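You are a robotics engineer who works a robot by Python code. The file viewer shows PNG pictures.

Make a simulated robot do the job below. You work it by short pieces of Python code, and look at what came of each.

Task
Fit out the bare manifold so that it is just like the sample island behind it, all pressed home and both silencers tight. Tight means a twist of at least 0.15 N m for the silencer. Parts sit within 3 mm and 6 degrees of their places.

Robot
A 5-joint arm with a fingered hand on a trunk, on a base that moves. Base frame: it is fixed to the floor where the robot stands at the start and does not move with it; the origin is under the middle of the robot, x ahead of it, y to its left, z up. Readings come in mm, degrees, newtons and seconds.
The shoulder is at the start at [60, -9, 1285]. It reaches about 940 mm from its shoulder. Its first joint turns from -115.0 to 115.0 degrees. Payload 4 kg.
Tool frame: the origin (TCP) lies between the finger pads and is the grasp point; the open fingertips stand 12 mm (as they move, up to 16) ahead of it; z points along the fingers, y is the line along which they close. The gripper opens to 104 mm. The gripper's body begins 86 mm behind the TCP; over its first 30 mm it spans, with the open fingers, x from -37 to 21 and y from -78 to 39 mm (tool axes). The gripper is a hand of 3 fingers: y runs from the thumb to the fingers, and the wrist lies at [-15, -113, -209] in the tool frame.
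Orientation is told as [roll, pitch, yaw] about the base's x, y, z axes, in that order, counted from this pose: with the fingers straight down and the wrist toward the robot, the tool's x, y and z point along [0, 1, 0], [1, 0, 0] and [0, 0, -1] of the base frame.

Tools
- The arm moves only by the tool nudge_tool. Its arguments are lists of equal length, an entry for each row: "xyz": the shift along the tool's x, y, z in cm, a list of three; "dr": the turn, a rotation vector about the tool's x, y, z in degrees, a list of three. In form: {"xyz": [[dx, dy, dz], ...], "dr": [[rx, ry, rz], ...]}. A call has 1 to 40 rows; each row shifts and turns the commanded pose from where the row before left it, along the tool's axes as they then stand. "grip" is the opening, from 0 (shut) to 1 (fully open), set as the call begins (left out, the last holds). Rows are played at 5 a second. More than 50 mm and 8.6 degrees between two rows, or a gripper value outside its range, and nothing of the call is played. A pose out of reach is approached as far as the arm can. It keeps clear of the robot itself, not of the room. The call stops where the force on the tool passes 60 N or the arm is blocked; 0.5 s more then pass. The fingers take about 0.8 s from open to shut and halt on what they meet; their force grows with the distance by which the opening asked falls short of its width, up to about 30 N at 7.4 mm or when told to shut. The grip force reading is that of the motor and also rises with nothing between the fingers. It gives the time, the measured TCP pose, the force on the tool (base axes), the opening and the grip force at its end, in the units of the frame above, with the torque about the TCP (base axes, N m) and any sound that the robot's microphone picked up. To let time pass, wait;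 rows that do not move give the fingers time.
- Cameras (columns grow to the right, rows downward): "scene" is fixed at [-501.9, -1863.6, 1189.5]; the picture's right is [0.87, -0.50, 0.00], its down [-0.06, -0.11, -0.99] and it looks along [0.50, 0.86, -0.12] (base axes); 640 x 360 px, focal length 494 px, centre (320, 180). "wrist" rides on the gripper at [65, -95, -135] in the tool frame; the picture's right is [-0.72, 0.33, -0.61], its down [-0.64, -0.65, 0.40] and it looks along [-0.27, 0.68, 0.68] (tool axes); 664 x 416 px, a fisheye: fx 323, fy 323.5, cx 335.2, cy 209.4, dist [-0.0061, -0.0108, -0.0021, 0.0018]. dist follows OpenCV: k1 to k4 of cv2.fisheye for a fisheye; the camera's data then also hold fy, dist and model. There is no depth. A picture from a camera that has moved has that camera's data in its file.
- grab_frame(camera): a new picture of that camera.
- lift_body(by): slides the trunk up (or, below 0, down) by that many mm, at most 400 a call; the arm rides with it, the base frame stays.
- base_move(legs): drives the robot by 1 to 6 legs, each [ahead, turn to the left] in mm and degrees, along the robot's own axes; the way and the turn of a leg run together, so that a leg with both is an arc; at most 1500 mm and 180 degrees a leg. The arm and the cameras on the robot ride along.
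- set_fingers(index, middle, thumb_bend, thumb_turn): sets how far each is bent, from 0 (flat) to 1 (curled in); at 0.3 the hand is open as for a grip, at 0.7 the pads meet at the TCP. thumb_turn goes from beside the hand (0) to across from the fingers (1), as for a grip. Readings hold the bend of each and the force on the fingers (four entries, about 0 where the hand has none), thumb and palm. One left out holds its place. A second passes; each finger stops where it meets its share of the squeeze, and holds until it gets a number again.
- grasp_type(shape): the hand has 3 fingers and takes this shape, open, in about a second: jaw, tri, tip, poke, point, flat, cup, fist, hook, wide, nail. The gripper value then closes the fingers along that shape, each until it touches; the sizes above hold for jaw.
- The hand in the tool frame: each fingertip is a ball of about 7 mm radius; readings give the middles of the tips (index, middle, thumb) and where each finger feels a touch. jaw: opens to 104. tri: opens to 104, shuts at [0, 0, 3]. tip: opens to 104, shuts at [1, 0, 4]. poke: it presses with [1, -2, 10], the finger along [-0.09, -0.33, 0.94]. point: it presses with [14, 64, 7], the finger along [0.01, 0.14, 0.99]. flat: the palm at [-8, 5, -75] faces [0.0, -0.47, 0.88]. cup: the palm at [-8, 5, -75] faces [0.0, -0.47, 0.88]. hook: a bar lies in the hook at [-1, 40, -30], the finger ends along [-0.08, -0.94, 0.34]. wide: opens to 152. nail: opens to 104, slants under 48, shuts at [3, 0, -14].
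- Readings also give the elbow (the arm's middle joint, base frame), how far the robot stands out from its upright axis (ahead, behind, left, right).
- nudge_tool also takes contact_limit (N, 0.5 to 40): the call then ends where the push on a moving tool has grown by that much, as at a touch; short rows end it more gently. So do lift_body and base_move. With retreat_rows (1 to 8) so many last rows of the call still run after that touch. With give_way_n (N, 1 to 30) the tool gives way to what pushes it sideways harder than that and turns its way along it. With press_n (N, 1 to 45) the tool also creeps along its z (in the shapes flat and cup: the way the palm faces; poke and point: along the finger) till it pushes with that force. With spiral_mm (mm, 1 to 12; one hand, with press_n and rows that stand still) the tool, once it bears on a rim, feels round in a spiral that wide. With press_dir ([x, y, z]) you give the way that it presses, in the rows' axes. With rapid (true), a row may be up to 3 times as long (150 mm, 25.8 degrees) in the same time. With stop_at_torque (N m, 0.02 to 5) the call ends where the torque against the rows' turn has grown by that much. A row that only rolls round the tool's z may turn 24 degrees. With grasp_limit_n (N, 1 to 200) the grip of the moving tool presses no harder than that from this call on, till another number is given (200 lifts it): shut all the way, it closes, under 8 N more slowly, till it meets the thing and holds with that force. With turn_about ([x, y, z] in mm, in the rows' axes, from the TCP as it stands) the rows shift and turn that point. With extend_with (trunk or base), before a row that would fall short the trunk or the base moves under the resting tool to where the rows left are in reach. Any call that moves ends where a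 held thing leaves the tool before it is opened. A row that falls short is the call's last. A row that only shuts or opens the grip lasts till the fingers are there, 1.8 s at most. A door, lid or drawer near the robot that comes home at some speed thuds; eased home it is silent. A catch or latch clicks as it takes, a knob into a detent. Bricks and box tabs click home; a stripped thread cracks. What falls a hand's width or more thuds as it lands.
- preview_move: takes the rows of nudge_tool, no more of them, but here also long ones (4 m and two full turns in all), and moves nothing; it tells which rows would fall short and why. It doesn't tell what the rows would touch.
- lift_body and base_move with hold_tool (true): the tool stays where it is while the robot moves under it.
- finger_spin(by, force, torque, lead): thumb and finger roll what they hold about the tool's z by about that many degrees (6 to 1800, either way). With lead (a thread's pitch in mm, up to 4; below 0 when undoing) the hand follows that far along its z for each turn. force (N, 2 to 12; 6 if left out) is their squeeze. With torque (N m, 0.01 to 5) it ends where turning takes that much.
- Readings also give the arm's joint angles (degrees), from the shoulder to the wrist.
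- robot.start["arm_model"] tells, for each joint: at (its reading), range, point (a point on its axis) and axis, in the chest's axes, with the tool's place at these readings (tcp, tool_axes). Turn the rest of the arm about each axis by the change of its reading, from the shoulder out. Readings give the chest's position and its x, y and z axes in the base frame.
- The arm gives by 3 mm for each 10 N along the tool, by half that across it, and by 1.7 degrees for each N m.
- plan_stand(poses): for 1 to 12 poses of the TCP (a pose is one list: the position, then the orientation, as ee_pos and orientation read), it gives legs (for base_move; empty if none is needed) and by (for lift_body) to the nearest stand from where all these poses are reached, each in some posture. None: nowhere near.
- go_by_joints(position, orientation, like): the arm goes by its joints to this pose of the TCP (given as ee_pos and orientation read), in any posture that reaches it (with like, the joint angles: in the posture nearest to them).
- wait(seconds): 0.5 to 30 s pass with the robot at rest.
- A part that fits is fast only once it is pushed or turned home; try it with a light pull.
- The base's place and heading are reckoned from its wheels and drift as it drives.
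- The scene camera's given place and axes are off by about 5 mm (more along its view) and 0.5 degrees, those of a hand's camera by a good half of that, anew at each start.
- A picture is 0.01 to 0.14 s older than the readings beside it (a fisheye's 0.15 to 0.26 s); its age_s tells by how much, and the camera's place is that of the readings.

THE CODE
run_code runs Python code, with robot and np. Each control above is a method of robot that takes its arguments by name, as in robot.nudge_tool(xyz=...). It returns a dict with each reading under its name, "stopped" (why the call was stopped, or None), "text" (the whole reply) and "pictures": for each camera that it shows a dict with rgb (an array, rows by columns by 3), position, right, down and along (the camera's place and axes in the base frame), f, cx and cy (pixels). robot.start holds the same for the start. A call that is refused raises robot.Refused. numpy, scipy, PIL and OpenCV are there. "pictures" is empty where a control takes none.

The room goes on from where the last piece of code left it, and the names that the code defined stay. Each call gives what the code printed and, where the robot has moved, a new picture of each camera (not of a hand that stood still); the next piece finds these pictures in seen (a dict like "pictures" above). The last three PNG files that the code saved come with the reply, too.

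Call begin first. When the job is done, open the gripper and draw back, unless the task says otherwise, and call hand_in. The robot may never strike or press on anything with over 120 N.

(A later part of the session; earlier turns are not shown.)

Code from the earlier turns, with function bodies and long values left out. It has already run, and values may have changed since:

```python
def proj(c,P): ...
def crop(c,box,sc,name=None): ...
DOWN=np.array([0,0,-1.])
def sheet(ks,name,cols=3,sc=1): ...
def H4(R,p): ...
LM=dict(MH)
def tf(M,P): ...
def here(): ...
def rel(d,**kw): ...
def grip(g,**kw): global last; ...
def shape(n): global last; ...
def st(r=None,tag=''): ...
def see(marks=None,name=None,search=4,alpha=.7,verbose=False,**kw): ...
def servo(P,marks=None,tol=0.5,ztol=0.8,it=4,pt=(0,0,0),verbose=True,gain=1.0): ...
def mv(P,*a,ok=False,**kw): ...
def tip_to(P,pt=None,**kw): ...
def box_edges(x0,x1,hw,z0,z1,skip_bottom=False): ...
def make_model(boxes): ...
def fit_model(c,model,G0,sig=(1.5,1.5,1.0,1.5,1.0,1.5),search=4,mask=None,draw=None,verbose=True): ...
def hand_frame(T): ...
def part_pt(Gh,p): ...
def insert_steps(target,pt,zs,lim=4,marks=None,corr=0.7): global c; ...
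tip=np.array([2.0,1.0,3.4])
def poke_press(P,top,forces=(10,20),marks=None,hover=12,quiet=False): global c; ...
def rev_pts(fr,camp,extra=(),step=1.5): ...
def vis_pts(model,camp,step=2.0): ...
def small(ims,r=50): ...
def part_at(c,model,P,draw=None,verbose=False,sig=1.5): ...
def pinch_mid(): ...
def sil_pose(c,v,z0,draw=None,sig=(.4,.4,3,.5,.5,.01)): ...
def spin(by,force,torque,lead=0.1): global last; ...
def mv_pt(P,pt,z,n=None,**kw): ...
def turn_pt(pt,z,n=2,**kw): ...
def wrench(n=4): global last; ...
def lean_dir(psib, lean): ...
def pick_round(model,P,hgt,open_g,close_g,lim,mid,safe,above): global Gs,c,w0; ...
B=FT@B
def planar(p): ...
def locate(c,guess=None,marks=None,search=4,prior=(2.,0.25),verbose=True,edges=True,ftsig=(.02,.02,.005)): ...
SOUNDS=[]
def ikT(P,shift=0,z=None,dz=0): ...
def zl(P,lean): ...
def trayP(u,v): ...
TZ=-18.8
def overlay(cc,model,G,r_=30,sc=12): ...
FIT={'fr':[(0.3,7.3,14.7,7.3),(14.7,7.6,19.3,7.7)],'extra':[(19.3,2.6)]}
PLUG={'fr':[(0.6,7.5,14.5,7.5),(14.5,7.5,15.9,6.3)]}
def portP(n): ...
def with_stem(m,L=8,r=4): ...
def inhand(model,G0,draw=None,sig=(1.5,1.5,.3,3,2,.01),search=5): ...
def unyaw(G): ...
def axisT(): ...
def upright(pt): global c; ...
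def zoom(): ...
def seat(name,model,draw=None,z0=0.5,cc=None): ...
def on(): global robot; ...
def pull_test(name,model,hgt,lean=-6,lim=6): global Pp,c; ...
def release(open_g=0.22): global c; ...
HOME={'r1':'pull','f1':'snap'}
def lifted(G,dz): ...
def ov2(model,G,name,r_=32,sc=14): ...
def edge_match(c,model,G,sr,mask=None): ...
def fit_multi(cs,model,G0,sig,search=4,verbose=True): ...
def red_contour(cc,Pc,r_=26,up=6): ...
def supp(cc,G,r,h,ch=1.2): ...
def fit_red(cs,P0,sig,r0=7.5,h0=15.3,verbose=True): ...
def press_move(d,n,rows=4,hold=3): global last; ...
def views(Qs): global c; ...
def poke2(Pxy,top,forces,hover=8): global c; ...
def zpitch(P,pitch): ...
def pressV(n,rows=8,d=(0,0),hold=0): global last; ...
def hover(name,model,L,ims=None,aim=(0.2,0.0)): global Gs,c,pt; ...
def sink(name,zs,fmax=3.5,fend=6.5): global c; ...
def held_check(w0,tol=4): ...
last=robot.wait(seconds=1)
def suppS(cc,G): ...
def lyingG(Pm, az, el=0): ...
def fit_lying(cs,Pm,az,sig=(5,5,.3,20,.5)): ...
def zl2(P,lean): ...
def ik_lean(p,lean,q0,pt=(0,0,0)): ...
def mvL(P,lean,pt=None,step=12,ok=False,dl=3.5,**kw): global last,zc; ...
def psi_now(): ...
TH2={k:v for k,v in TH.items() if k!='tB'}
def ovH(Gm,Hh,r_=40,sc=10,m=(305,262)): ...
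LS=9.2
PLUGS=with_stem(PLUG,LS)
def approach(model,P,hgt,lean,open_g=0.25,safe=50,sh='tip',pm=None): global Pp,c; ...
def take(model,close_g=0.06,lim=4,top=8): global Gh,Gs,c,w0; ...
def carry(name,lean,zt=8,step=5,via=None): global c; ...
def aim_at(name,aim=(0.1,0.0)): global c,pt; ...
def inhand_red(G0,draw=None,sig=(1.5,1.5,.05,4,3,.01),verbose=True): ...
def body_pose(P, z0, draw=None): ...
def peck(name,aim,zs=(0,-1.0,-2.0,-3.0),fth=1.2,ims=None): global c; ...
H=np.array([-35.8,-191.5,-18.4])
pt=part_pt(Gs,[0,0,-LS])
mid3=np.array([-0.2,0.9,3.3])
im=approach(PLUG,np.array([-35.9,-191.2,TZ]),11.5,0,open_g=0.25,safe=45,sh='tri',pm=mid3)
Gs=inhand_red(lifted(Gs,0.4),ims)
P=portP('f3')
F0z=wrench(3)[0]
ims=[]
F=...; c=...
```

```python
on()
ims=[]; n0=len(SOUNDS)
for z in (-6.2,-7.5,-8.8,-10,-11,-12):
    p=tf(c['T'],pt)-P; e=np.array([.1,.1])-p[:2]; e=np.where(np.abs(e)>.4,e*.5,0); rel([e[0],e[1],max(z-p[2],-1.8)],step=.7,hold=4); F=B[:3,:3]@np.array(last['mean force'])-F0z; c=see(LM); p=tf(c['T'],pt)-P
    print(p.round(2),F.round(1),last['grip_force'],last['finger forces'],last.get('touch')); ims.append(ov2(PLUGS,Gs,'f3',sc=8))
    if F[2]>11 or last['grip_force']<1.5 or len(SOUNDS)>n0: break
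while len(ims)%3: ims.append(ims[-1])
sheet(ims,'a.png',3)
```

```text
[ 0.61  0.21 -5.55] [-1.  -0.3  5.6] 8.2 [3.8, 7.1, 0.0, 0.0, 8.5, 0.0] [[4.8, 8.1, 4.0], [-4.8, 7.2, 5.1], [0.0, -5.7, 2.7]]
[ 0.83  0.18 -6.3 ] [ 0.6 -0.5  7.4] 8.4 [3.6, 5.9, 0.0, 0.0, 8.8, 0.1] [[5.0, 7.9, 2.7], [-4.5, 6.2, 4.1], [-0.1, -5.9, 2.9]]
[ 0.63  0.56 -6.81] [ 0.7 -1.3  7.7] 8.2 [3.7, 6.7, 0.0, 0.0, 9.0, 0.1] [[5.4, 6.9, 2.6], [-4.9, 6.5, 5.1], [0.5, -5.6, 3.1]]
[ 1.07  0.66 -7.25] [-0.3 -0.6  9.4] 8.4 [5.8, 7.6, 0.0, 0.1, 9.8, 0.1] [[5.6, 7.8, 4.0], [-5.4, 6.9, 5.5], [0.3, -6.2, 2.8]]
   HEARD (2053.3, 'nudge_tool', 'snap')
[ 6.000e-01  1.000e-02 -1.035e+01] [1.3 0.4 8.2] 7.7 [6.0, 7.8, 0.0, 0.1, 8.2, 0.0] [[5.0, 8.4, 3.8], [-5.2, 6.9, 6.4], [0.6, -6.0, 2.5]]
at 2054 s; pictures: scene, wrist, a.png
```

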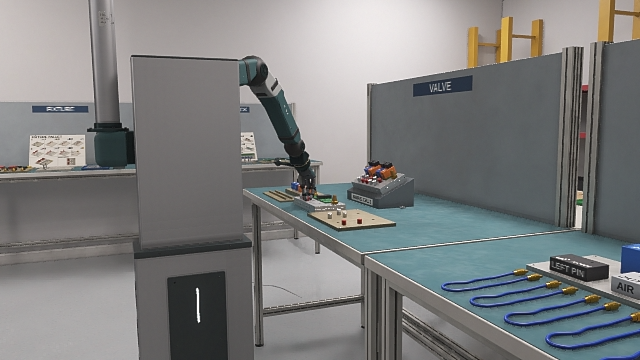

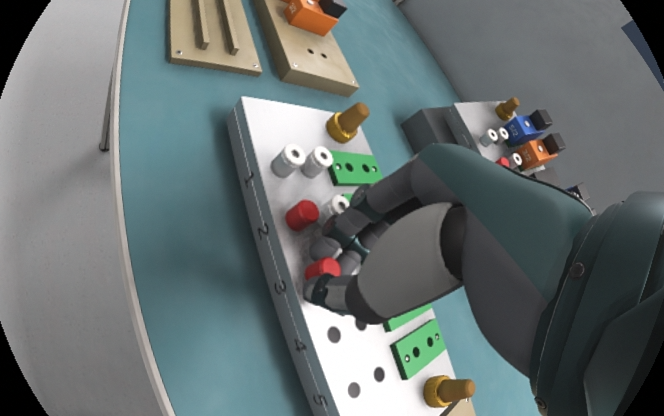

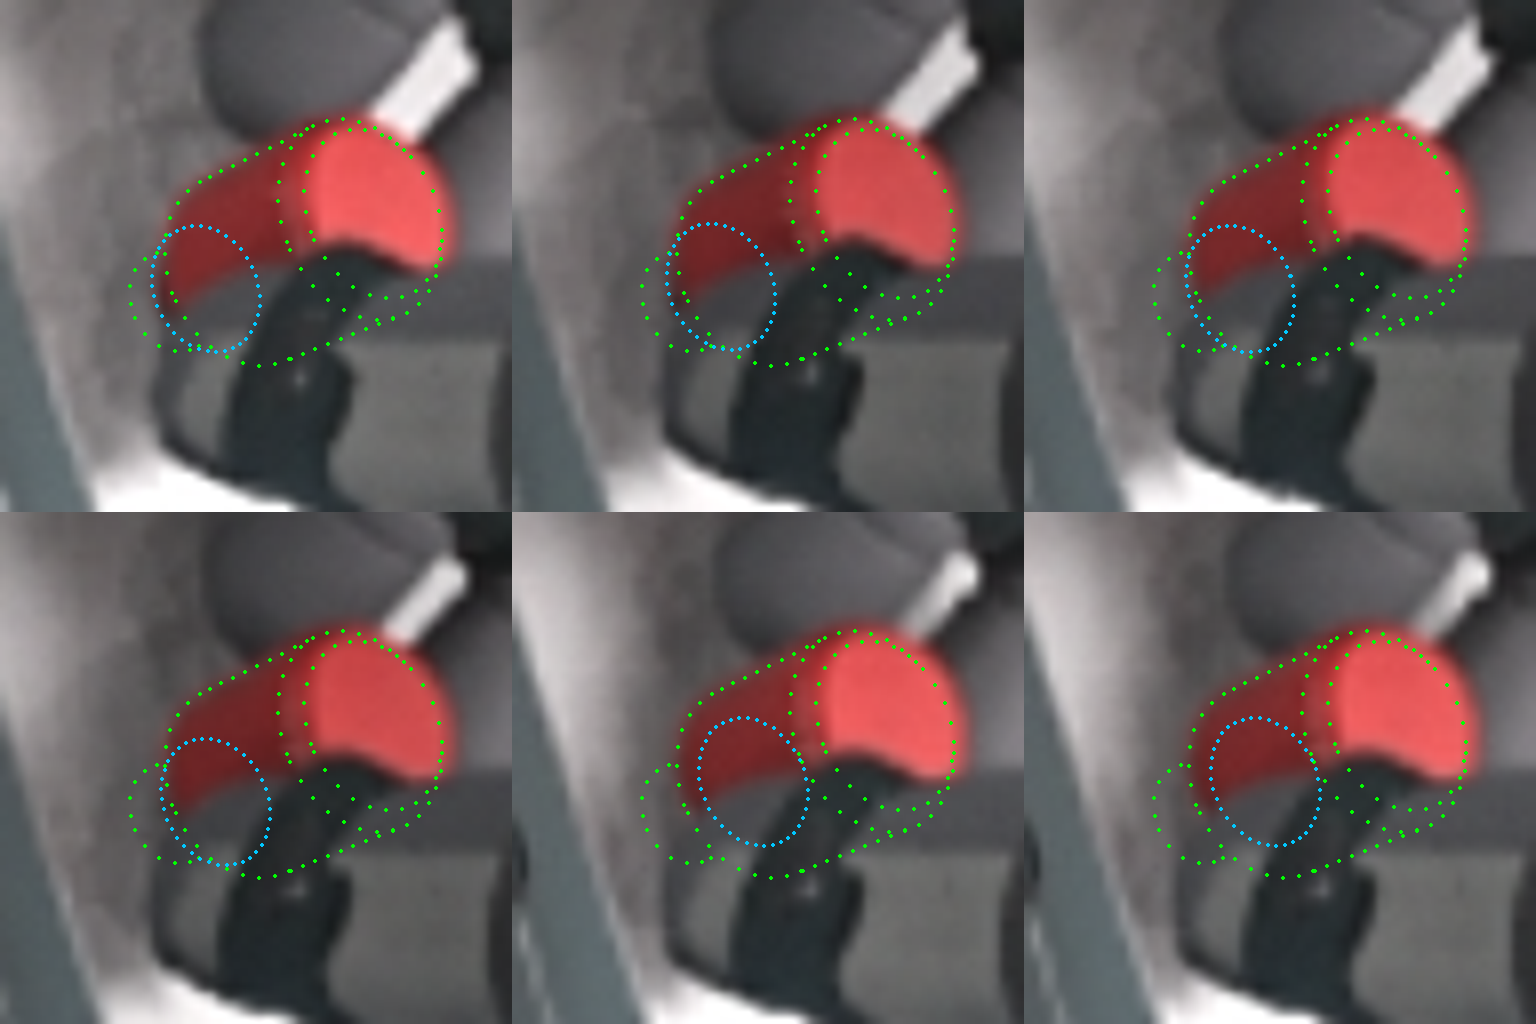

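```python
on()
rel([0,0,-0.9],hold=4); F=B[:3,:3]@np.array(last['mean force'])-F0z; print(F.round(1),last.get('touch'))
def release(open_g=0.22,up=2.5):
    global c
    rel([0,0,up],ok=True); grip(open_g); st(); rel([0,0,2],ok=True); rel([0,0,16],step=2.5,ok=True); rel([0,0,52-here()[2,3]],step=8); c=see(LM,alpha=1)
release(0.2,3); HOME['f3']='snap'; ims=[None]; print('base z',seat('f3',PLUG,ims)); sheet(ims[1:],'a.png',1)
```

```text
[1.3 0.7 7.6] [[4.8, 8.5, 4.1], [-4.8, 6.9, 5.1], [-1.1, -5.9, 3.1]]
 pos [-71.4  -0.9  12.3] ori [-0.2 -0.7 41.8] F [0.4 0.2 0.6] w 21.3 gf 0.0 ff [0.0, 0.0, 0.0, 0.1, 0.0, 0.0]  
base z 0.57
at 2061 s; pictures: scene, wrist, a.png
```

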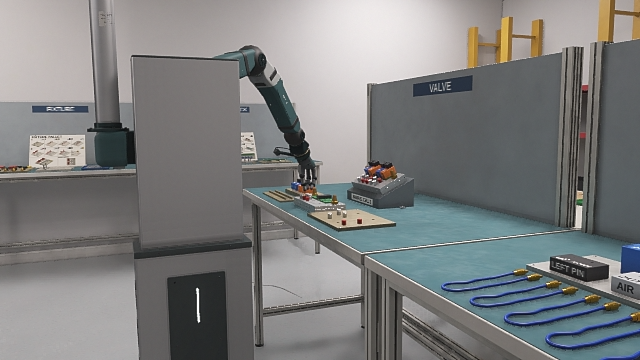

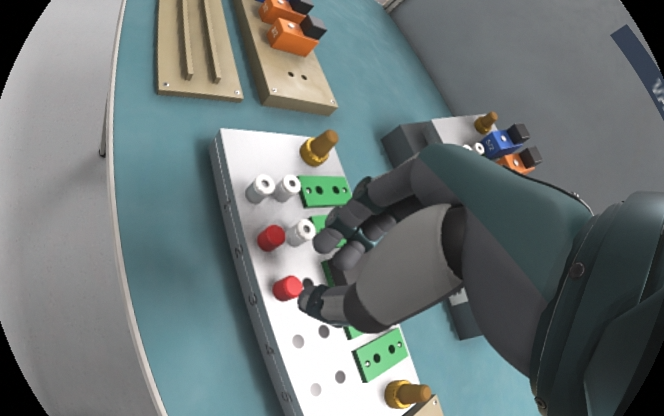

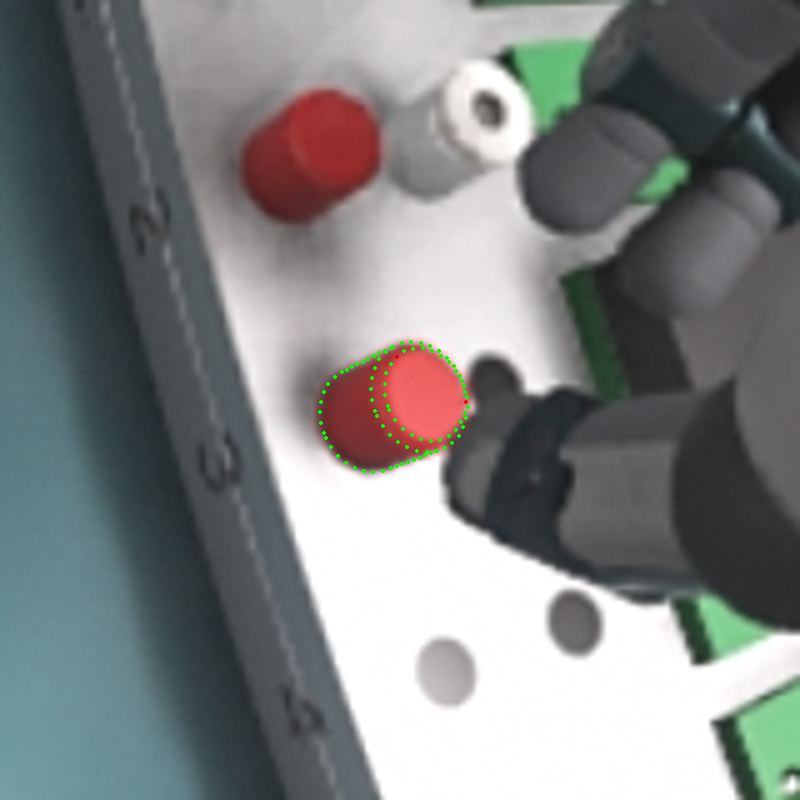

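```python
on()
im=approach(PLUG,trayP(-40,-430)+[-0.2,-0.2,0],12,-12,safe=48); take(PLUG,lim=4,top=8)
carry('r3',-12,zt=17,via=[(-10,-330),(-10,-230),(-50,-150),(-52,-60)]); rel([-3,-12,0],step=3); c=see(LM,alpha=1)
ims=[im]; Gs=inhand_red(lifted(Gs,0.4),ims); print('axis',np.degrees(axisT()[:2]).round(1),'pinch',part_pt(Gs,[0,0,11.5]).round(1),psi_now()); sheet(ims,'a.png',2); st()
```

```text
part [ -32.54 -412.2   -18.8 ] nominal [ -32.67 -411.7   -18.8 ]
part [ -32.55 -412.09  -18.8 ]
fit [-32.59, -412.05, -18.8, 0.0, -0.0, 0.0] n 112 / 114 med px 0.3 sd [0.08, 0.06, 0.01, 0.01, 0.01, 0.01]
mid-part [-0.14  0.03 12.13] [ 21.9 -11.8  -0.3]
in hand before [  0.38   2.32 -15.38  11.85  -0.32   0.  ]
 pos [ -33.2 -411.6   -3.2] ori [-11.7   0.3  21.9] F [ 0.1 -0.1  0.2] w 12.1 gf 3.9 ff [4.3, 0.0, 0.1, 0.0, 3.7, 0.0]  {'touch': [[0.7, 5.7, 3.4], None, [-0.3, -10.2, 3.4]]}
  red fit 1 [-0.96, 2.44, -15.0, 8.78, -1.58, -0.14] n 57 med 0.25
  red fit 2 [-1.34, 2.97, -14.89, 9.98, -2.76, -0.26] n 49 med 0.35
axis [-3.4 -1.2] pinch [ 1.  -1.9  3.6] [ 56.  -12.2   0.2]
 pos [-50.9 -12.   40.7] ori [-12.   -0.2  56. ] F [-0.  -0.  -0.2] w 11.1 gf 4.1 ff [3.6, 0.0, 0.0, 0.0, 3.7, 0.1]  {'touch': [[0.9, 5.2, 4.5], None, [0.7, -10.0, 3.4]]}
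at 2104 s; pictures: scene, wrist, a.png
```

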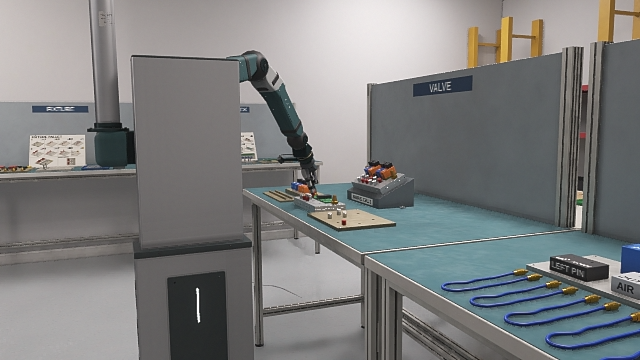

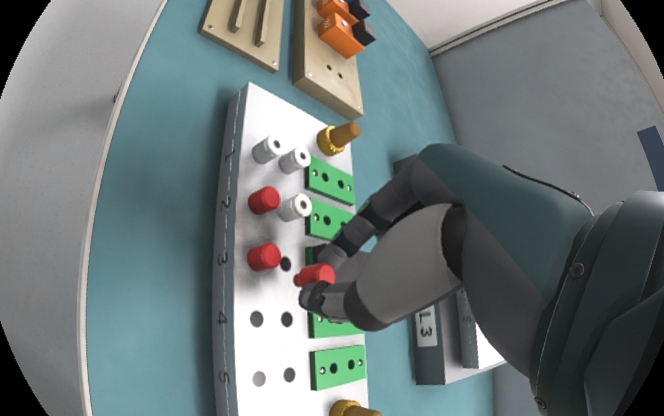

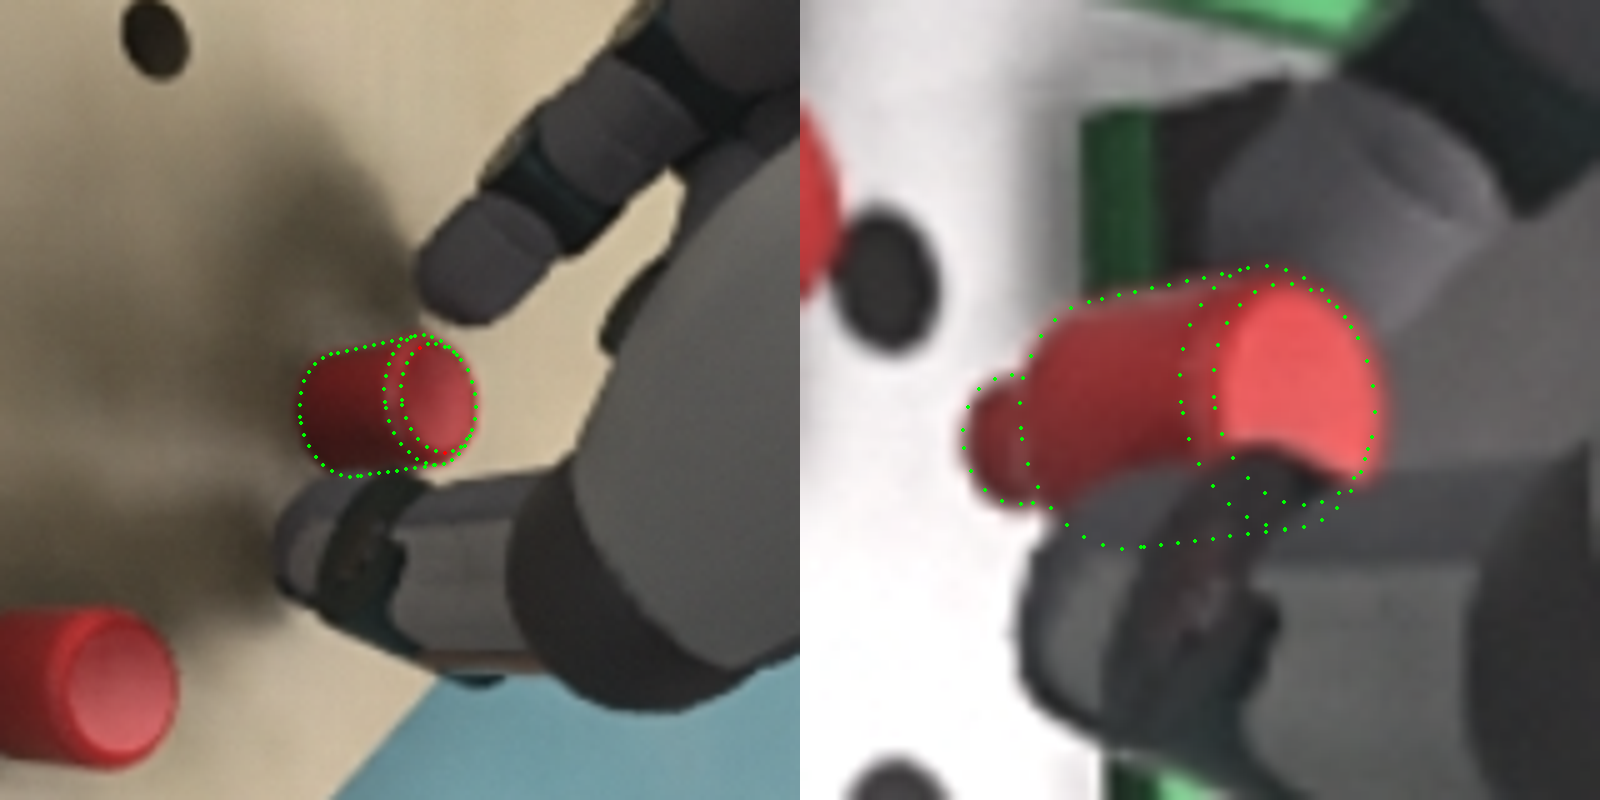

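```python
on()
P=portP('r3'); pt=part_pt(Gs,[0,0,-LS]); e=P-tf(c['T'],pt); rel([e[0],e[1],0],step=3); c=see(LM); aim_at('r3',(0.4,0.1)); F0z=wrench(3)[0]; ims=[]; pin=part_pt(Gs,[0,0,11.5])
for z in (0.3,-0.8,-1.6):
    p=tf(c['T'],pt)-P; e=np.array([.4,.1])-p[:2]; e=np.where(np.abs(e)>.4,e*.5,0); rel([e[0],e[1],max(z-p[2],-1.8)],step=.7,hold=4); F=B[:3,:3]@np.array(last['mean force'])-F0z; c=see(LM); p=tf(c['T'],pt)-P
    print(p.round(2),(tf(c['T'],pin)-P).round(1),F.round(1),last['grip_force']); ims.append(ov2(PLUGS,Gs,'r3',sc=8))
    if F[2]>1.2 or last['grip_force']<1.5: break
while len(ims)%3: ims.append(ims[-1])
sheet(ims,'a.png',3)
```

```text
tip [0.14 0.18 1.97] psi [ 56.5 -12.2   0.1] axis [-3.4 -1.1]
[0.38 0.2  0.62] [-0.8 -0.2 21.3] [-0.1  0.   0.2] 4.3
[ 0.47  0.31 -0.47] [-0.8 -0.1 20.2] [-0.1  0.5  0.5] 3.9
[ 0.29 -0.28 -1.51] [-0.9 -0.7 19.1] [0.2 0.9 1.4] 4.1
at 2118 s; pictures: scene, wrist, a.png
```

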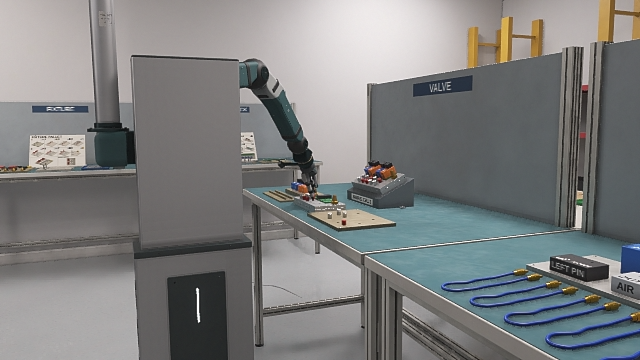

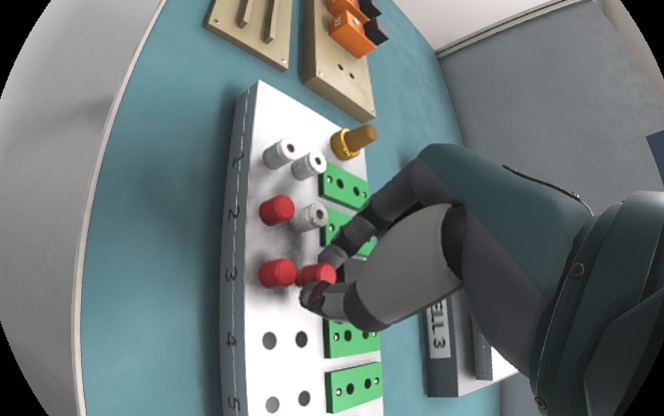

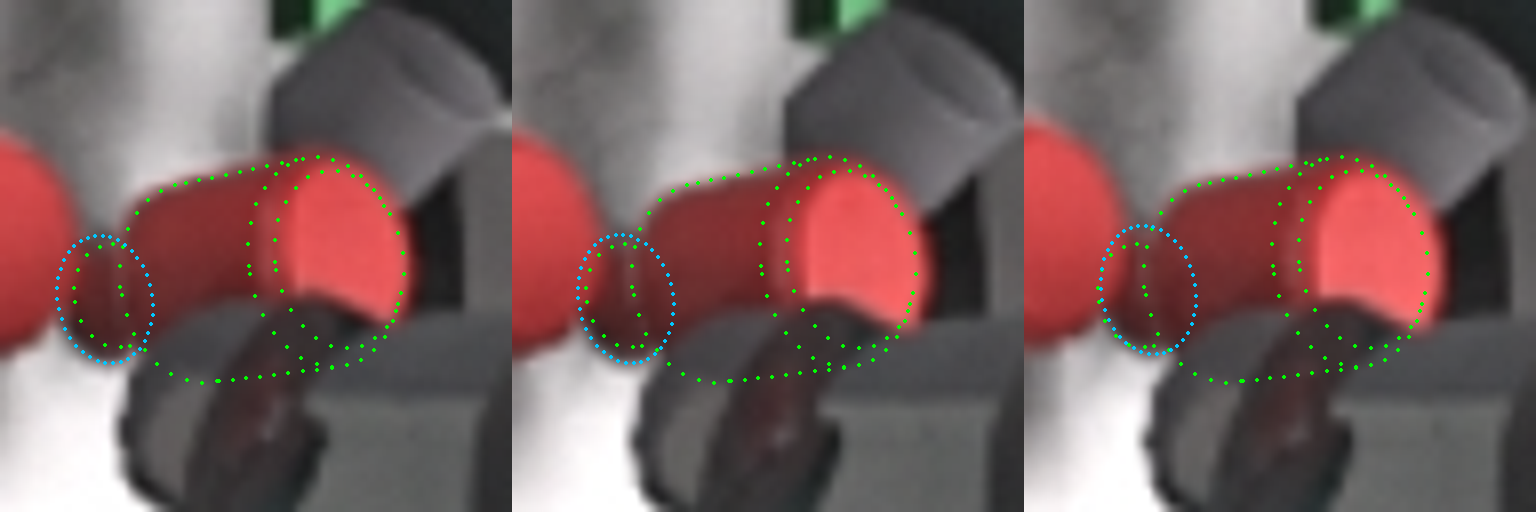

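```python
on()
last=robot.nudge_tool(xyz=[[0,0,0]]*4,dr=[[0,0,0]]*4,grasp_limit_n=9); st(); c=see(LM); ims=[ov2(PLUGS,Gs,'r3',sc=8)]; n0=len(SOUNDS)
for k in range(5):
    pm=tf(c['T'],pin)-P; e=np.array([-0.4,0])-pm[:2]; e=np.where(np.abs(e)>.35,e*.5,0); rel([e[0],e[1],-1.5],step=.6,hold=4); F=B[:3,:3]@np.array(last['mean force'])-F0z; c=see(LM); p=tf(c['T'],pt)-P
    print(p.round(2),(tf(c['T'],pin)-P).round(1),F.round(1),last['grip_force'],last['finger forces']); ims.append(ov2(PLUGS,Gs,'r3',sc=8))
    if F[2]>5.8 or last['grip_force']<1.5 or len(SOUNDS)>n0: break
while len(ims)%3: ims.append(ims[-1])
sheet(ims,'a.png',3)
```

```text
pos [-46.7   1.1  23.2] ori [-12.   -0.2  56.5] F [0.2 0.7 1.4] w 10.2 gf 9.2 ff [8.9, 0.0, 0.0, 0.0, 7.8, 0.0]  {'touch': [[0.9, 5.9, 3.7], None, [-0.6, -9.8, 3.1]]}
[ 0.48 -0.17 -2.52] [-0.7 -0.6 18.1] [-0.2  0.2  2.7] 8.9 [8.8, 0.0, 0.0, 0.0, 8.6, 0.0]
[ 0.02  0.25 -3.27] [-1.2 -0.2 17.4] [-0.4  0.3  3.7] 8.9 [9.4, 0.0, 0.1, 0.0, 8.8, 0.0]
[ 1.17  0.65 -4.52] [-0.   0.2 16.1] [-0.9 -0.2  4.1] 8.9 [8.7, 0.0, 0.0, 0.1, 9.6, 0.0]
[ 0.89  1.23 -5.2 ] [-0.3  0.8 15.5] [-0.4 -1.   5.8] 9.0 [8.9, 0.1, 0.1, 0.0, 10.0, 0.0]
at 2128 s; pictures: scene, wrist, a.png
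```

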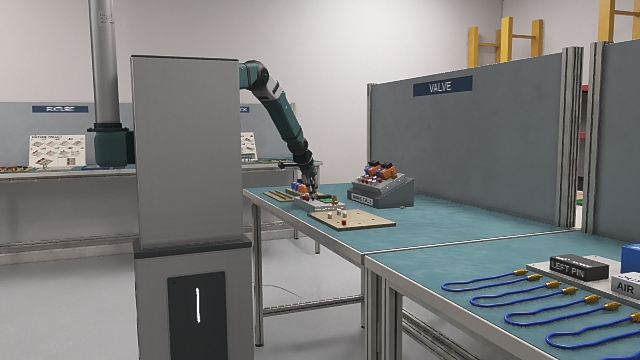

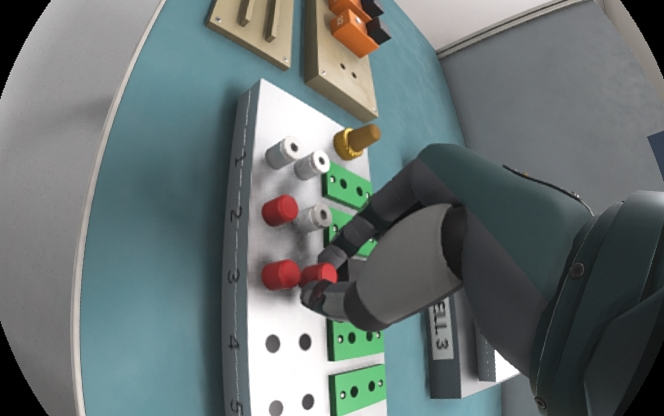

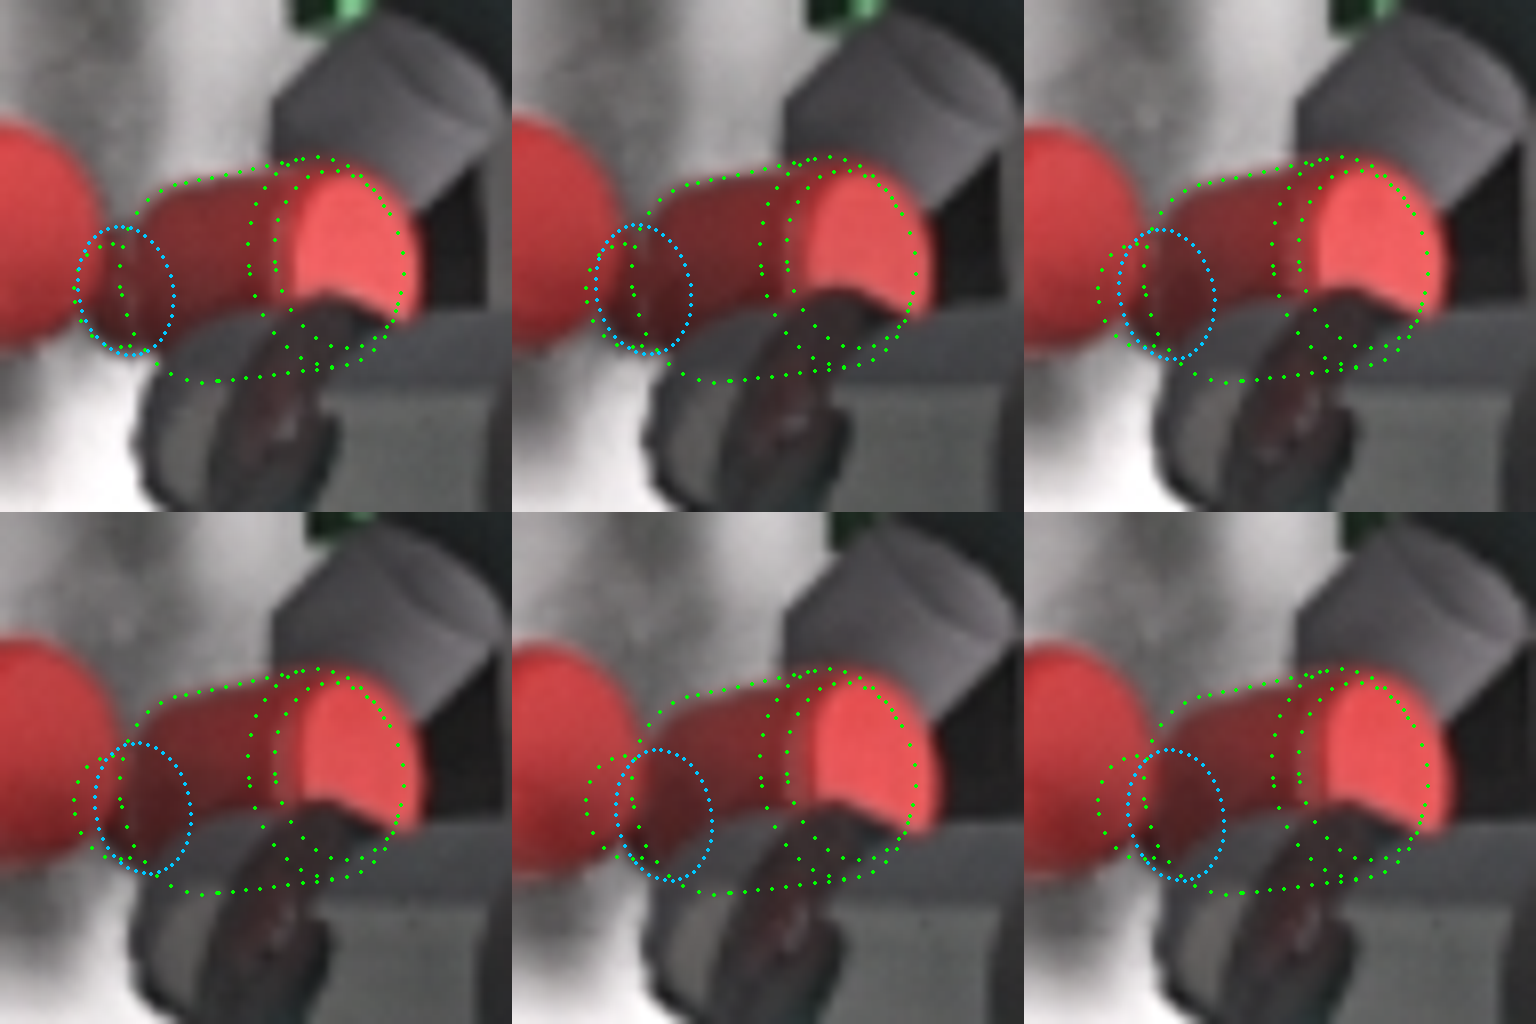

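```python
on()
last=robot.nudge_tool(xyz=[[0,0,0]]*3,dr=[[0,0,0]]*3,grasp_limit_n=13); c=see(LM); ims=[]
for k in range(6):
    pm=tf(c['T'],pin)-P; e=np.array([-0.7,-0.1])-pm[:2]; e=np.where(np.abs(e)>.35,e*.6,0); rel([e[0],e[1],-1.4],step=.6,hold=4,ok=True); F=B[:3,:3]@np.array(last['mean force'])-F0z; c=see(LM); p=tf(c['T'],pt)-P
    print(p.round(2),(tf(c['T'],pin)-P).round(1),F.round(1),last['grip_force'],last['finger forces'],last['touch'] if 'touch' in last else None); ims.append(ov2(PLUGS,Gs,'r3',sc=8))
    if F[2]>10.5 or last['grip_force']<1.5 or len(SOUNDS)>n0 or last['stopped'] or p[2]<-10.5: break
while len(ims)%3: ims.append(ims[-1])
sheet(ims,'a.png',3)
```

```text
[ 0.45  1.32 -5.99] [-0.8  0.9 14.7] [ 0.2 -0.6  6.9] 13.5 [13.2, 0.0, 0.1, 0.1, 14.2, 0.0] [[1.6, 5.9, 3.9], None, [-0.1, -10.4, 3.8]]
[ 0.94  0.65 -6.56] [-0.3  0.2 14.1] [-0.1  0.1  8.4] 13.0 [13.8, 0.0, 0.1, 0.1, 14.0, 0.0] [[1.1, 5.6, 4.2], None, [-0.2, -11.1, 3.3]]
[ 0.73  0.5  -7.12] [-0.6 -0.  13.5] [0.4 0.9 8.7] 13.6 [14.3, 0.0, 0.0, 0.0, 13.3, 0.0] [[1.1, 6.1, 4.7], None, [0.2, -10.0, 3.5]]
[ 1.1   0.31 -7.53] [-0.2 -0.2 13.1] [ 0.1  0.8 10.4] 13.5 [14.5, 0.0, 0.0, 0.0, 13.9, 0.0] [[0.3, 5.2, 4.0], None, [-0.4, -10.1, 3.0]]
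   HEARD (2138.6, 'nudge_tool', 'snap')
[  0.5    0.43 -10.22] [-0.8 -0.1 10.4] [0.9 1.  7.8] 13.1 [14.4, 0.0, 0.0, 0.0, 13.1, 0.0] [[1.4, 6.4, 3.7], None, [0.1, -10.3, 3.6]]
at 2139 s; pictures: scene, wrist, a.png
```

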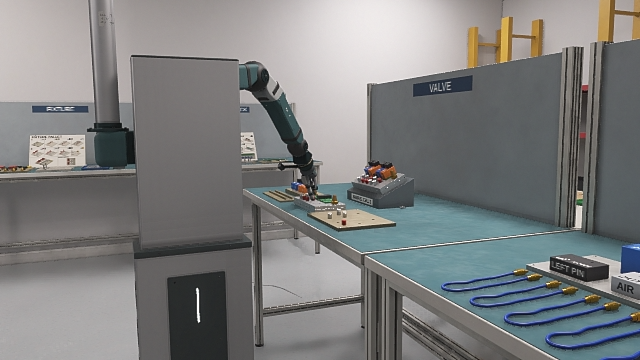

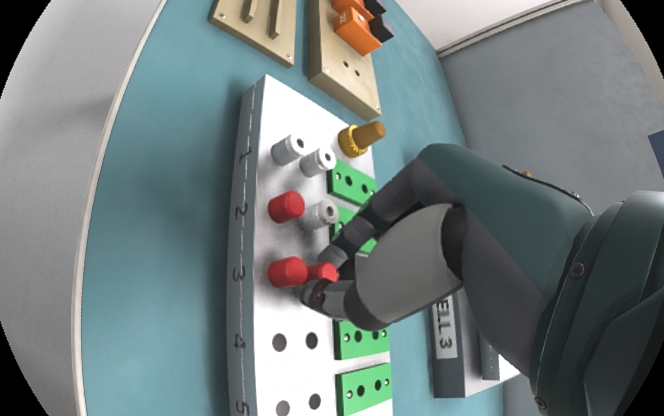

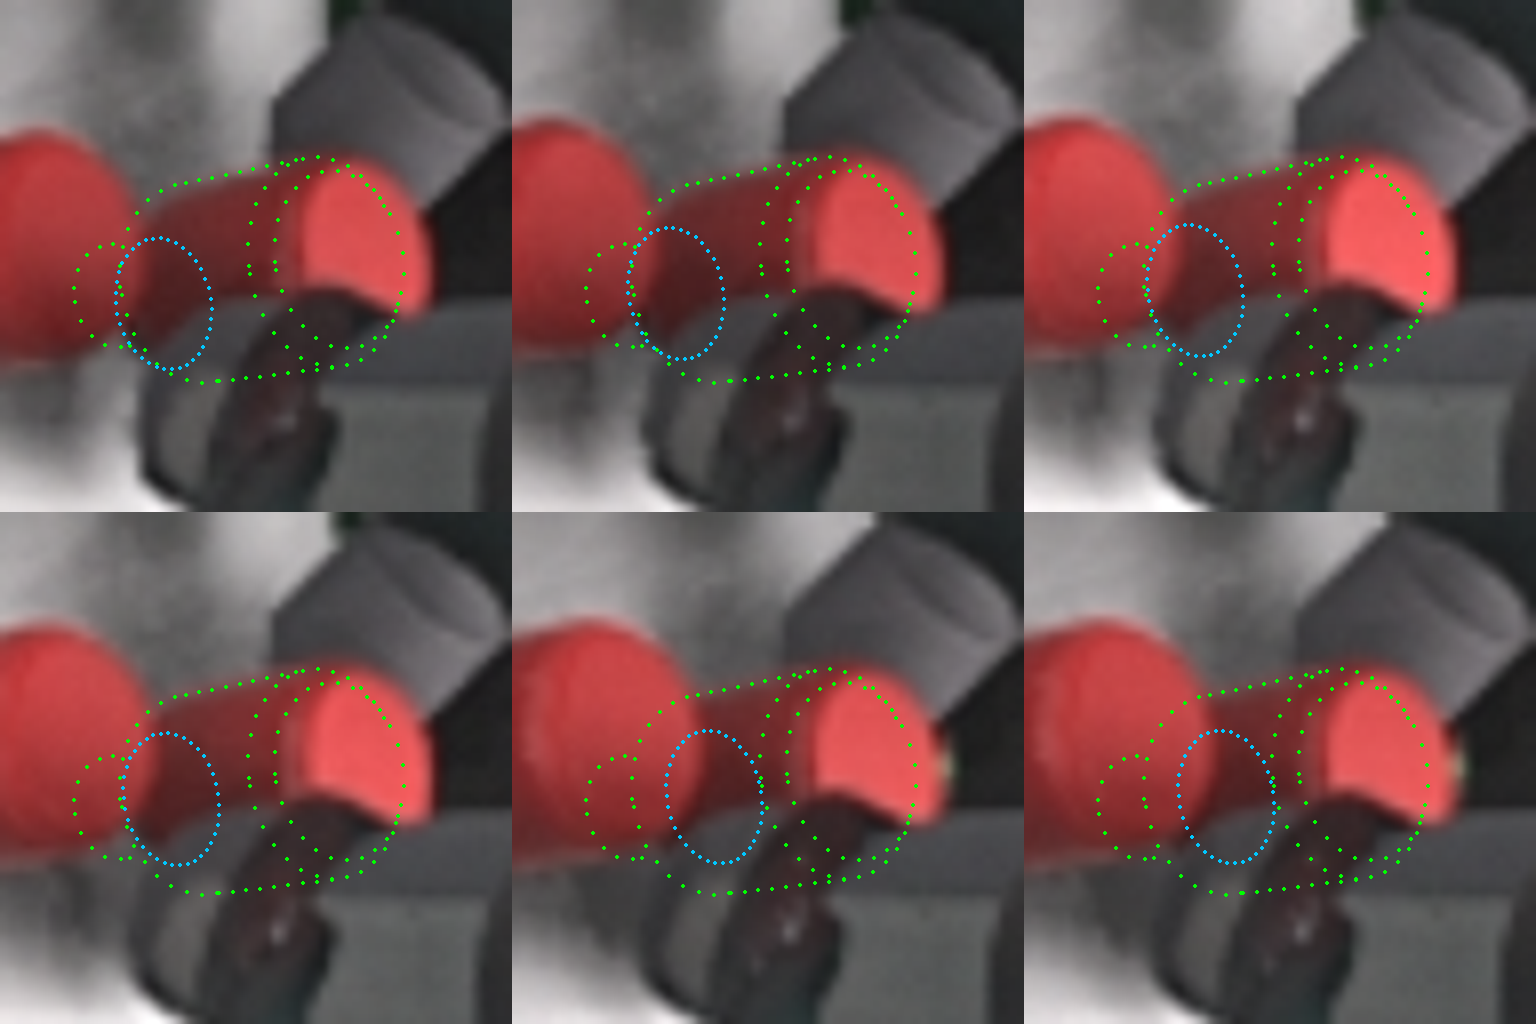

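```python
on()
release(0.2,3); HOME['r3']='snap'; print('base z',seat('r3',PLUG),seat('f3',PLUG))
def poke3(Pxy,top,forces=(8,15,22),pitch=12,safe=45):
    global c
    P=np.array([Pxy[0],Pxy[1],0.])
    if last['shape']!='poke': shape('poke')
    mv_pt(P+[0,0,max(safe,top+22)],tip,zpitch(P,pitch),step=15); c=see(LM,alpha=1); tip_to(P+[0,0,top+15],step=8); c=servo(P+[0,0,top+7+6],LM,tol=.6,ztol=2,pt=tip,gain=.8,verbose=False)
    rel([0,0,-12],step=1.5,contact_limit=2,ok=True); c=see(LM,alpha=0); print('  touch',(tf(c['T'],last['fingertips'][0])-P).round(1),(tf(c['T'],tip)-P).round(1))
    for n in forces:
        pressV(n); F=B[:3,:3]@np.array(last['mean force']); c=see(LM,alpha=0); ft=tf(c['T'],last['fingertips'][0]); print('  ',n,F.round(1),last['stopped'],(ft-P).round(1),(tf(c['T'],tip)-P).round(1))
        if last['stopped'] or np.linalg.norm((ft-P)[:2])>4.5: break
    rel([0,0,12],step=2,ok=True); rel([0,0,max(safe,top+25)-here()[2,3]],step=6)
poke3(portP('r3')[:2],16.3); poke3(portP('f3')[:2],16.3)
mv(here()[:3,3]+[0,0,5],z=DOWN); CS=views([(-85,-30,55),(-10,-85,60)])
for cc in CS: print([float(fit_model(cc,m,H4(np.eye(3),portP(n)),sig=(.1,.1,3,.3,.3,.01),verbose=False,search=3)[2,3].round(2)) for n,m in (('f3',PLUG),('r3',PLUG),('f2',PLUG),('r2',FIT),('f1',FIT),('r1',FIT))])
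```

```text
pos [-46.2   1.3  13.9] ori [-11.8  -0.1  56.6] F [0.3 0.2 0.4] w 20.8 gf 0.1 ff [0.1, 0.0, 0.0, 0.0, 0.0, 0.0]  
base z 0.42 0.41
 pos [-48.   -3.1  25.5] ori [  0.2 -12.1  40. ] F [ 0.6  0.5 -0.2] w 0.0 gf 0.0 ff [0.2, 0.0, 0.0, 0.0, 0.0, 0.1] STOP stopped in row 7: the force on the tool changed by as much as was asked; the commanded pos 
  touch [-1.9 -1.3 23.3] [-0.2  0.2 22.9]
   8 [0.  0.7 6.6] None [ 0.3  1.1 22.6] [ 0.1  0.8 22.3]
few marks []
   15 [ 1.9  0.3 14. ] None [-14.1  -5.3  17. ] [-1.8  0.9 13.1]
 pos [-70.1   0.3  25. ] ori [  0.2 -12.   41.2] F [0.  0.  1.1] w 0.0 gf 0.0 ff [0.8, 0.0, 0.0, 0.0, 0.1, 0.0] STOP stopped in row 7: the force on the tool changed by as much as was asked; the commanded pos {'touch': [[1.7, 1.6, 9.7], None, None]}
  touch [-0.7  1.  21.4] [ 0.6  2.7 21.8]
   8 [-1.   0.7  7.3] None [-0.1  3.9 22.2] [-0.4  3.4 21.7]
   15 [-0.8  0.1 13.5] None [-0.   2.8 21.3] [ 0.8  4.1 21.4]
   22 [-0.4 -0.3 19.1] None [ 1.5  4.3 20.2] [ 1.5  4.4 18.7]
[-0.39, 2.89, -0.33, -0.49, -0.61, -0.47]
[-0.36, 3.29, -0.37, -0.51, -0.67, -0.44]
at 2180 s; pictures: scene, wrist
```

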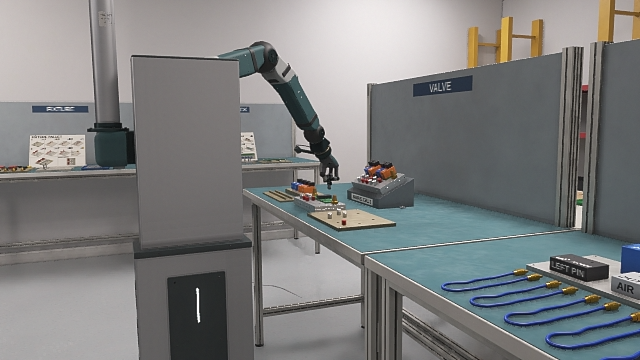

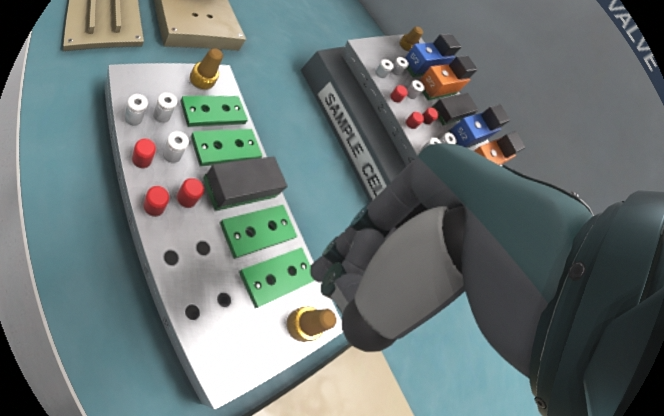

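```python
on()
P=portP('r3'); c=see(LM,alpha=1,verbose=True,ftsig=(3,3,1)); print(c['res'])
CS+=views([(-120,-60,45),(-40,-40,60)]); c=see(LM,alpha=1,verbose=True,ftsig=(3,3,1))
G=fit_multi(CS,PLUG,H4(np.eye(3),P+[0,0,2]),(1,1,3,6,6,.01))
sheet([overlay(cc,PLUG,G,r_=27,sc=8) for cc in CS]+[crop(cc,tuple(np.r_[proj(cc,P+[0,0,10]).astype(int)-27,proj(cc,P+[0,0,10]).astype(int)+27]),8) for cc in CS],'a.png',4); print(SOUNDS)
```

```text
loc n 4 edges ['mB', 'mF', 'mL', 'mR', 'gB', 'gF', 'gR', 'vB', 'vF', 'tL', 'tB'] med 0.03 pos [ -9.33 -84.85  61.99] ori [-0.13 -0.05 33.05] corr [ 0.17 -0.18 -0.28 -0.16 -0.17  0.02 -0.26 -0.   -0.02] sd [0.12 0.09 0.18]
{'f4': [-0.06, -0.05], 'r4': [0.0, 0.01], 'f5': [0.08, 0.05], 'r5': [0.13, 0.19], 'mB': (-0.19, 30), 'mF': (0.03, 38), 'mL': (0.02, 14), 'mR': (-0.05, 16), 'gB': (-0.01, 11), 'gF': (0.01, 7), 'gR': (0.01, 12), 'vB': (0.03, 6), 'vF': (0.01, 8), 'tL': (-0.02, 14), 'tB': (0.01, 11)}
loc n 2 edges ['mB', 'mF', 'mL', 'mR', 'gB', 'gF', 'gR', 'vF', 'vR', 'tL', 'tB'] med 0.03 pos [-40.04 -40.28  55.91] ori [-0.08 -0.05 37.49] corr [-0.24  0.15 -0.03 -0.18 -0.07  0.13 -0.25 -0.03 -0.01] sd [0.11 0.12 0.13]
multi [-46.55, 0.12, 1.19, -1.71, 3.52, 0.0] med px 0.23 sd [0.13, 0.09, 0.16, 0.37, 0.41, 0.01]
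[(1388.6, 'nudge_tool', 'snap'), (1560.2, 'nudge_tool', 'snap'), (1663.9, 'nudge_tool', 'snap'), (2053.3, 'nudge_tool', 'snap'), (2138.6, 'nudge_tool', 'snap')]
at 2185 s; pictures: scene, wrist, a.png
```

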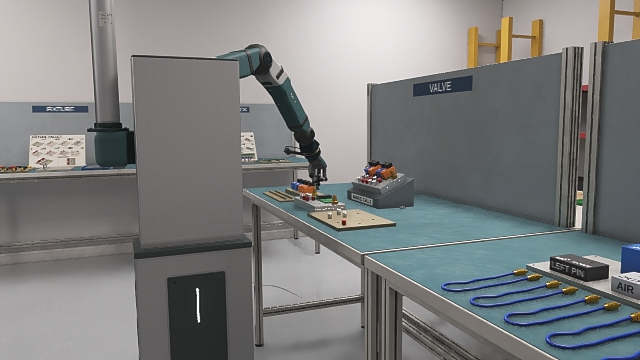

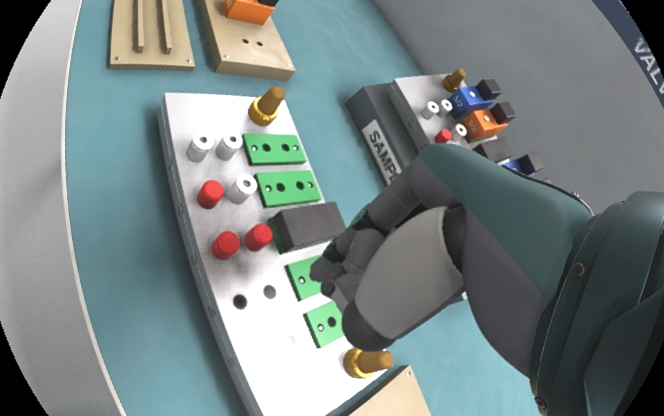

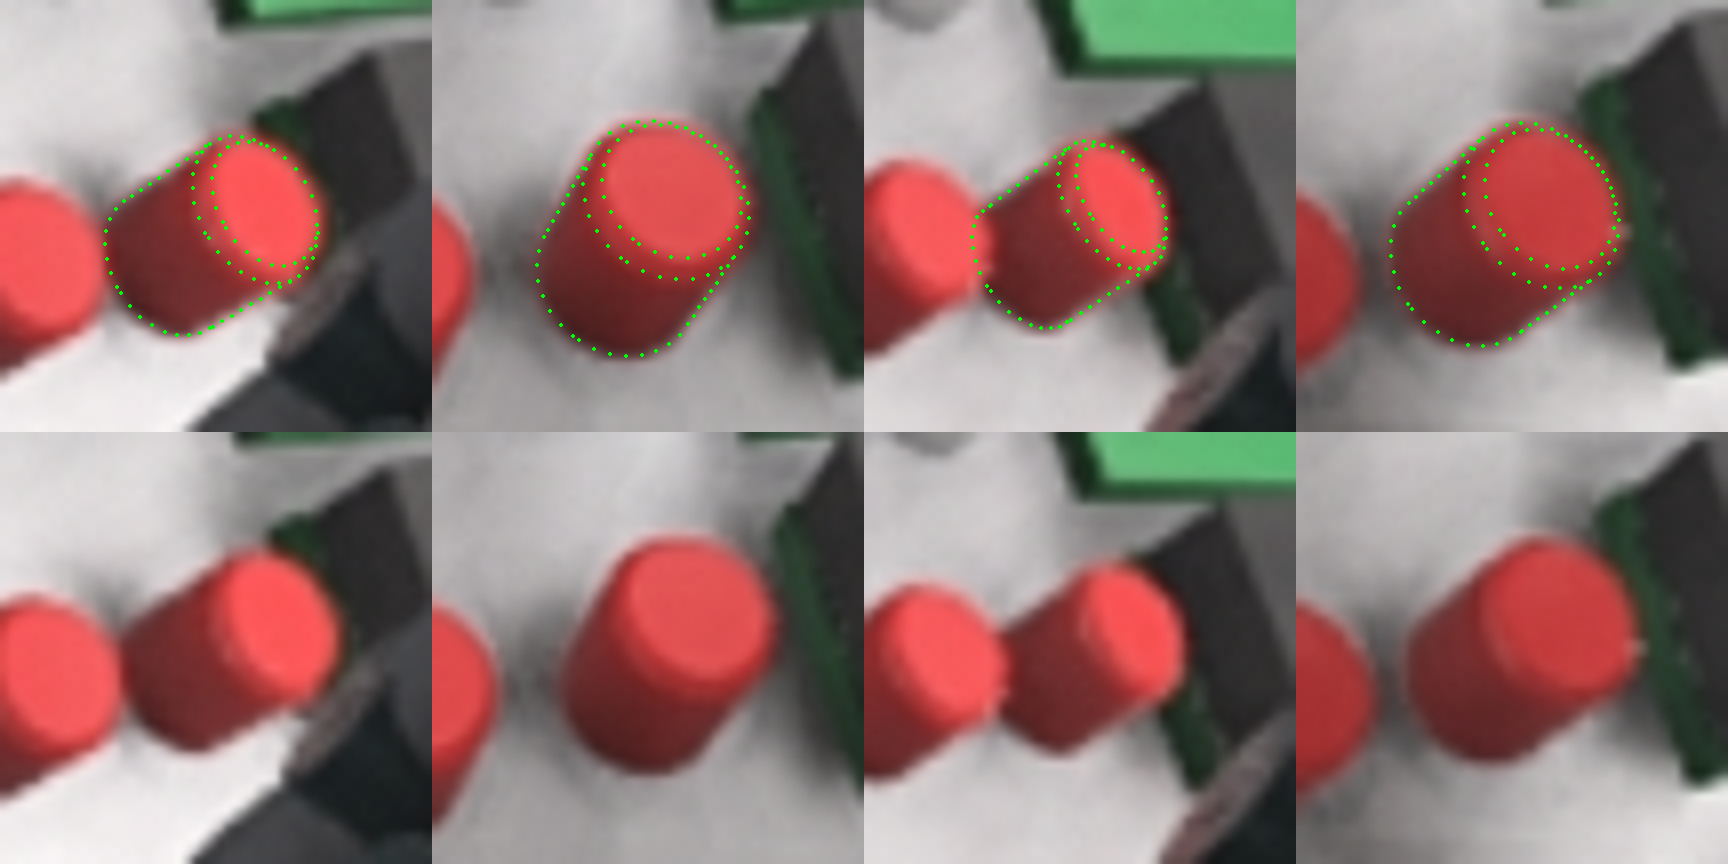

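```python
on()
poke3(P[:2]+[-1.2,-0.6],17,forces=(6,11,16,20),pitch=26)
mv(here()[:3,3]+[0,0,5],z=DOWN); CS=views([(-85,-30,55),(-10,-85,60),(-120,-60,45)])
for n in ('r3','f3'): G=fit_multi(CS,PLUG,H4(np.eye(3),portP(n)),(1,1,3,6,6,.01))
for cc in CS: print([float(fit_model(cc,m,H4(np.eye(3),portP(n)),sig=(.1,.1,3,.3,.3,.01),verbose=False,search=3)[2,3].round(2)) for n,m in (('f3',PLUG),('r3',PLUG),('f2',PLUG),('r2',FIT),('f1',FIT),('r1',FIT))])
```

```text
pos [-49.   -3.7  24.8] ori [  0.3 -26.4  39.8] F [-0.4  0.   0.9] w 0.0 gf 0.1 ff [1.5, 0.1, 0.0, 0.2, 0.0, 0.0] STOP stopped in row 8: the force on the tool changed by as much as was asked; the commanded pos {'touch': [[2.1, -2.2, 7.6], None, None]}
  touch [ 0.3 -1.  22.8] [ 0.2 -0.3 22.2]
   6 [-0.7 -0.1  4.8] None [-0.1 -0.9 22.1] [-0.2 -0.1 21.5]
   11 [-0.6  0.1  9.5] None [-0.6 -0.3 20.8] [ 0.2  0.1 20.9]
   16 [-2.3 -3.  15. ] None [-0.1  0.  19.9] [-0.9 -0.3 20.2]
   20 [-3.9 -4.  19.6] None [-1.6 -1.2 20.6] [-1.1 -0.3 20.2]
multi [-47.42, -0.22, 0.11, -0.01, 0.59, -0.0] med px 0.27 sd [0.16, 0.11, 0.18, 0.44, 0.54, 0.01]
multi [-71.38, -0.14, -0.37, 0.02, 1.33, 0.0] med px 0.23 sd [0.13, 0.1, 0.16, 0.41, 0.45, 0.01]
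[-0.33, 0.13, -0.37, -0.34, -0.58, -0.46]
[-0.37, -0.35, -0.62, -0.49, -0.53, -0.52]
[-0.38, -0.27, -0.54, -0.58, -0.72, -0.69]
at 2212 s; pictures: scene, wrist
```

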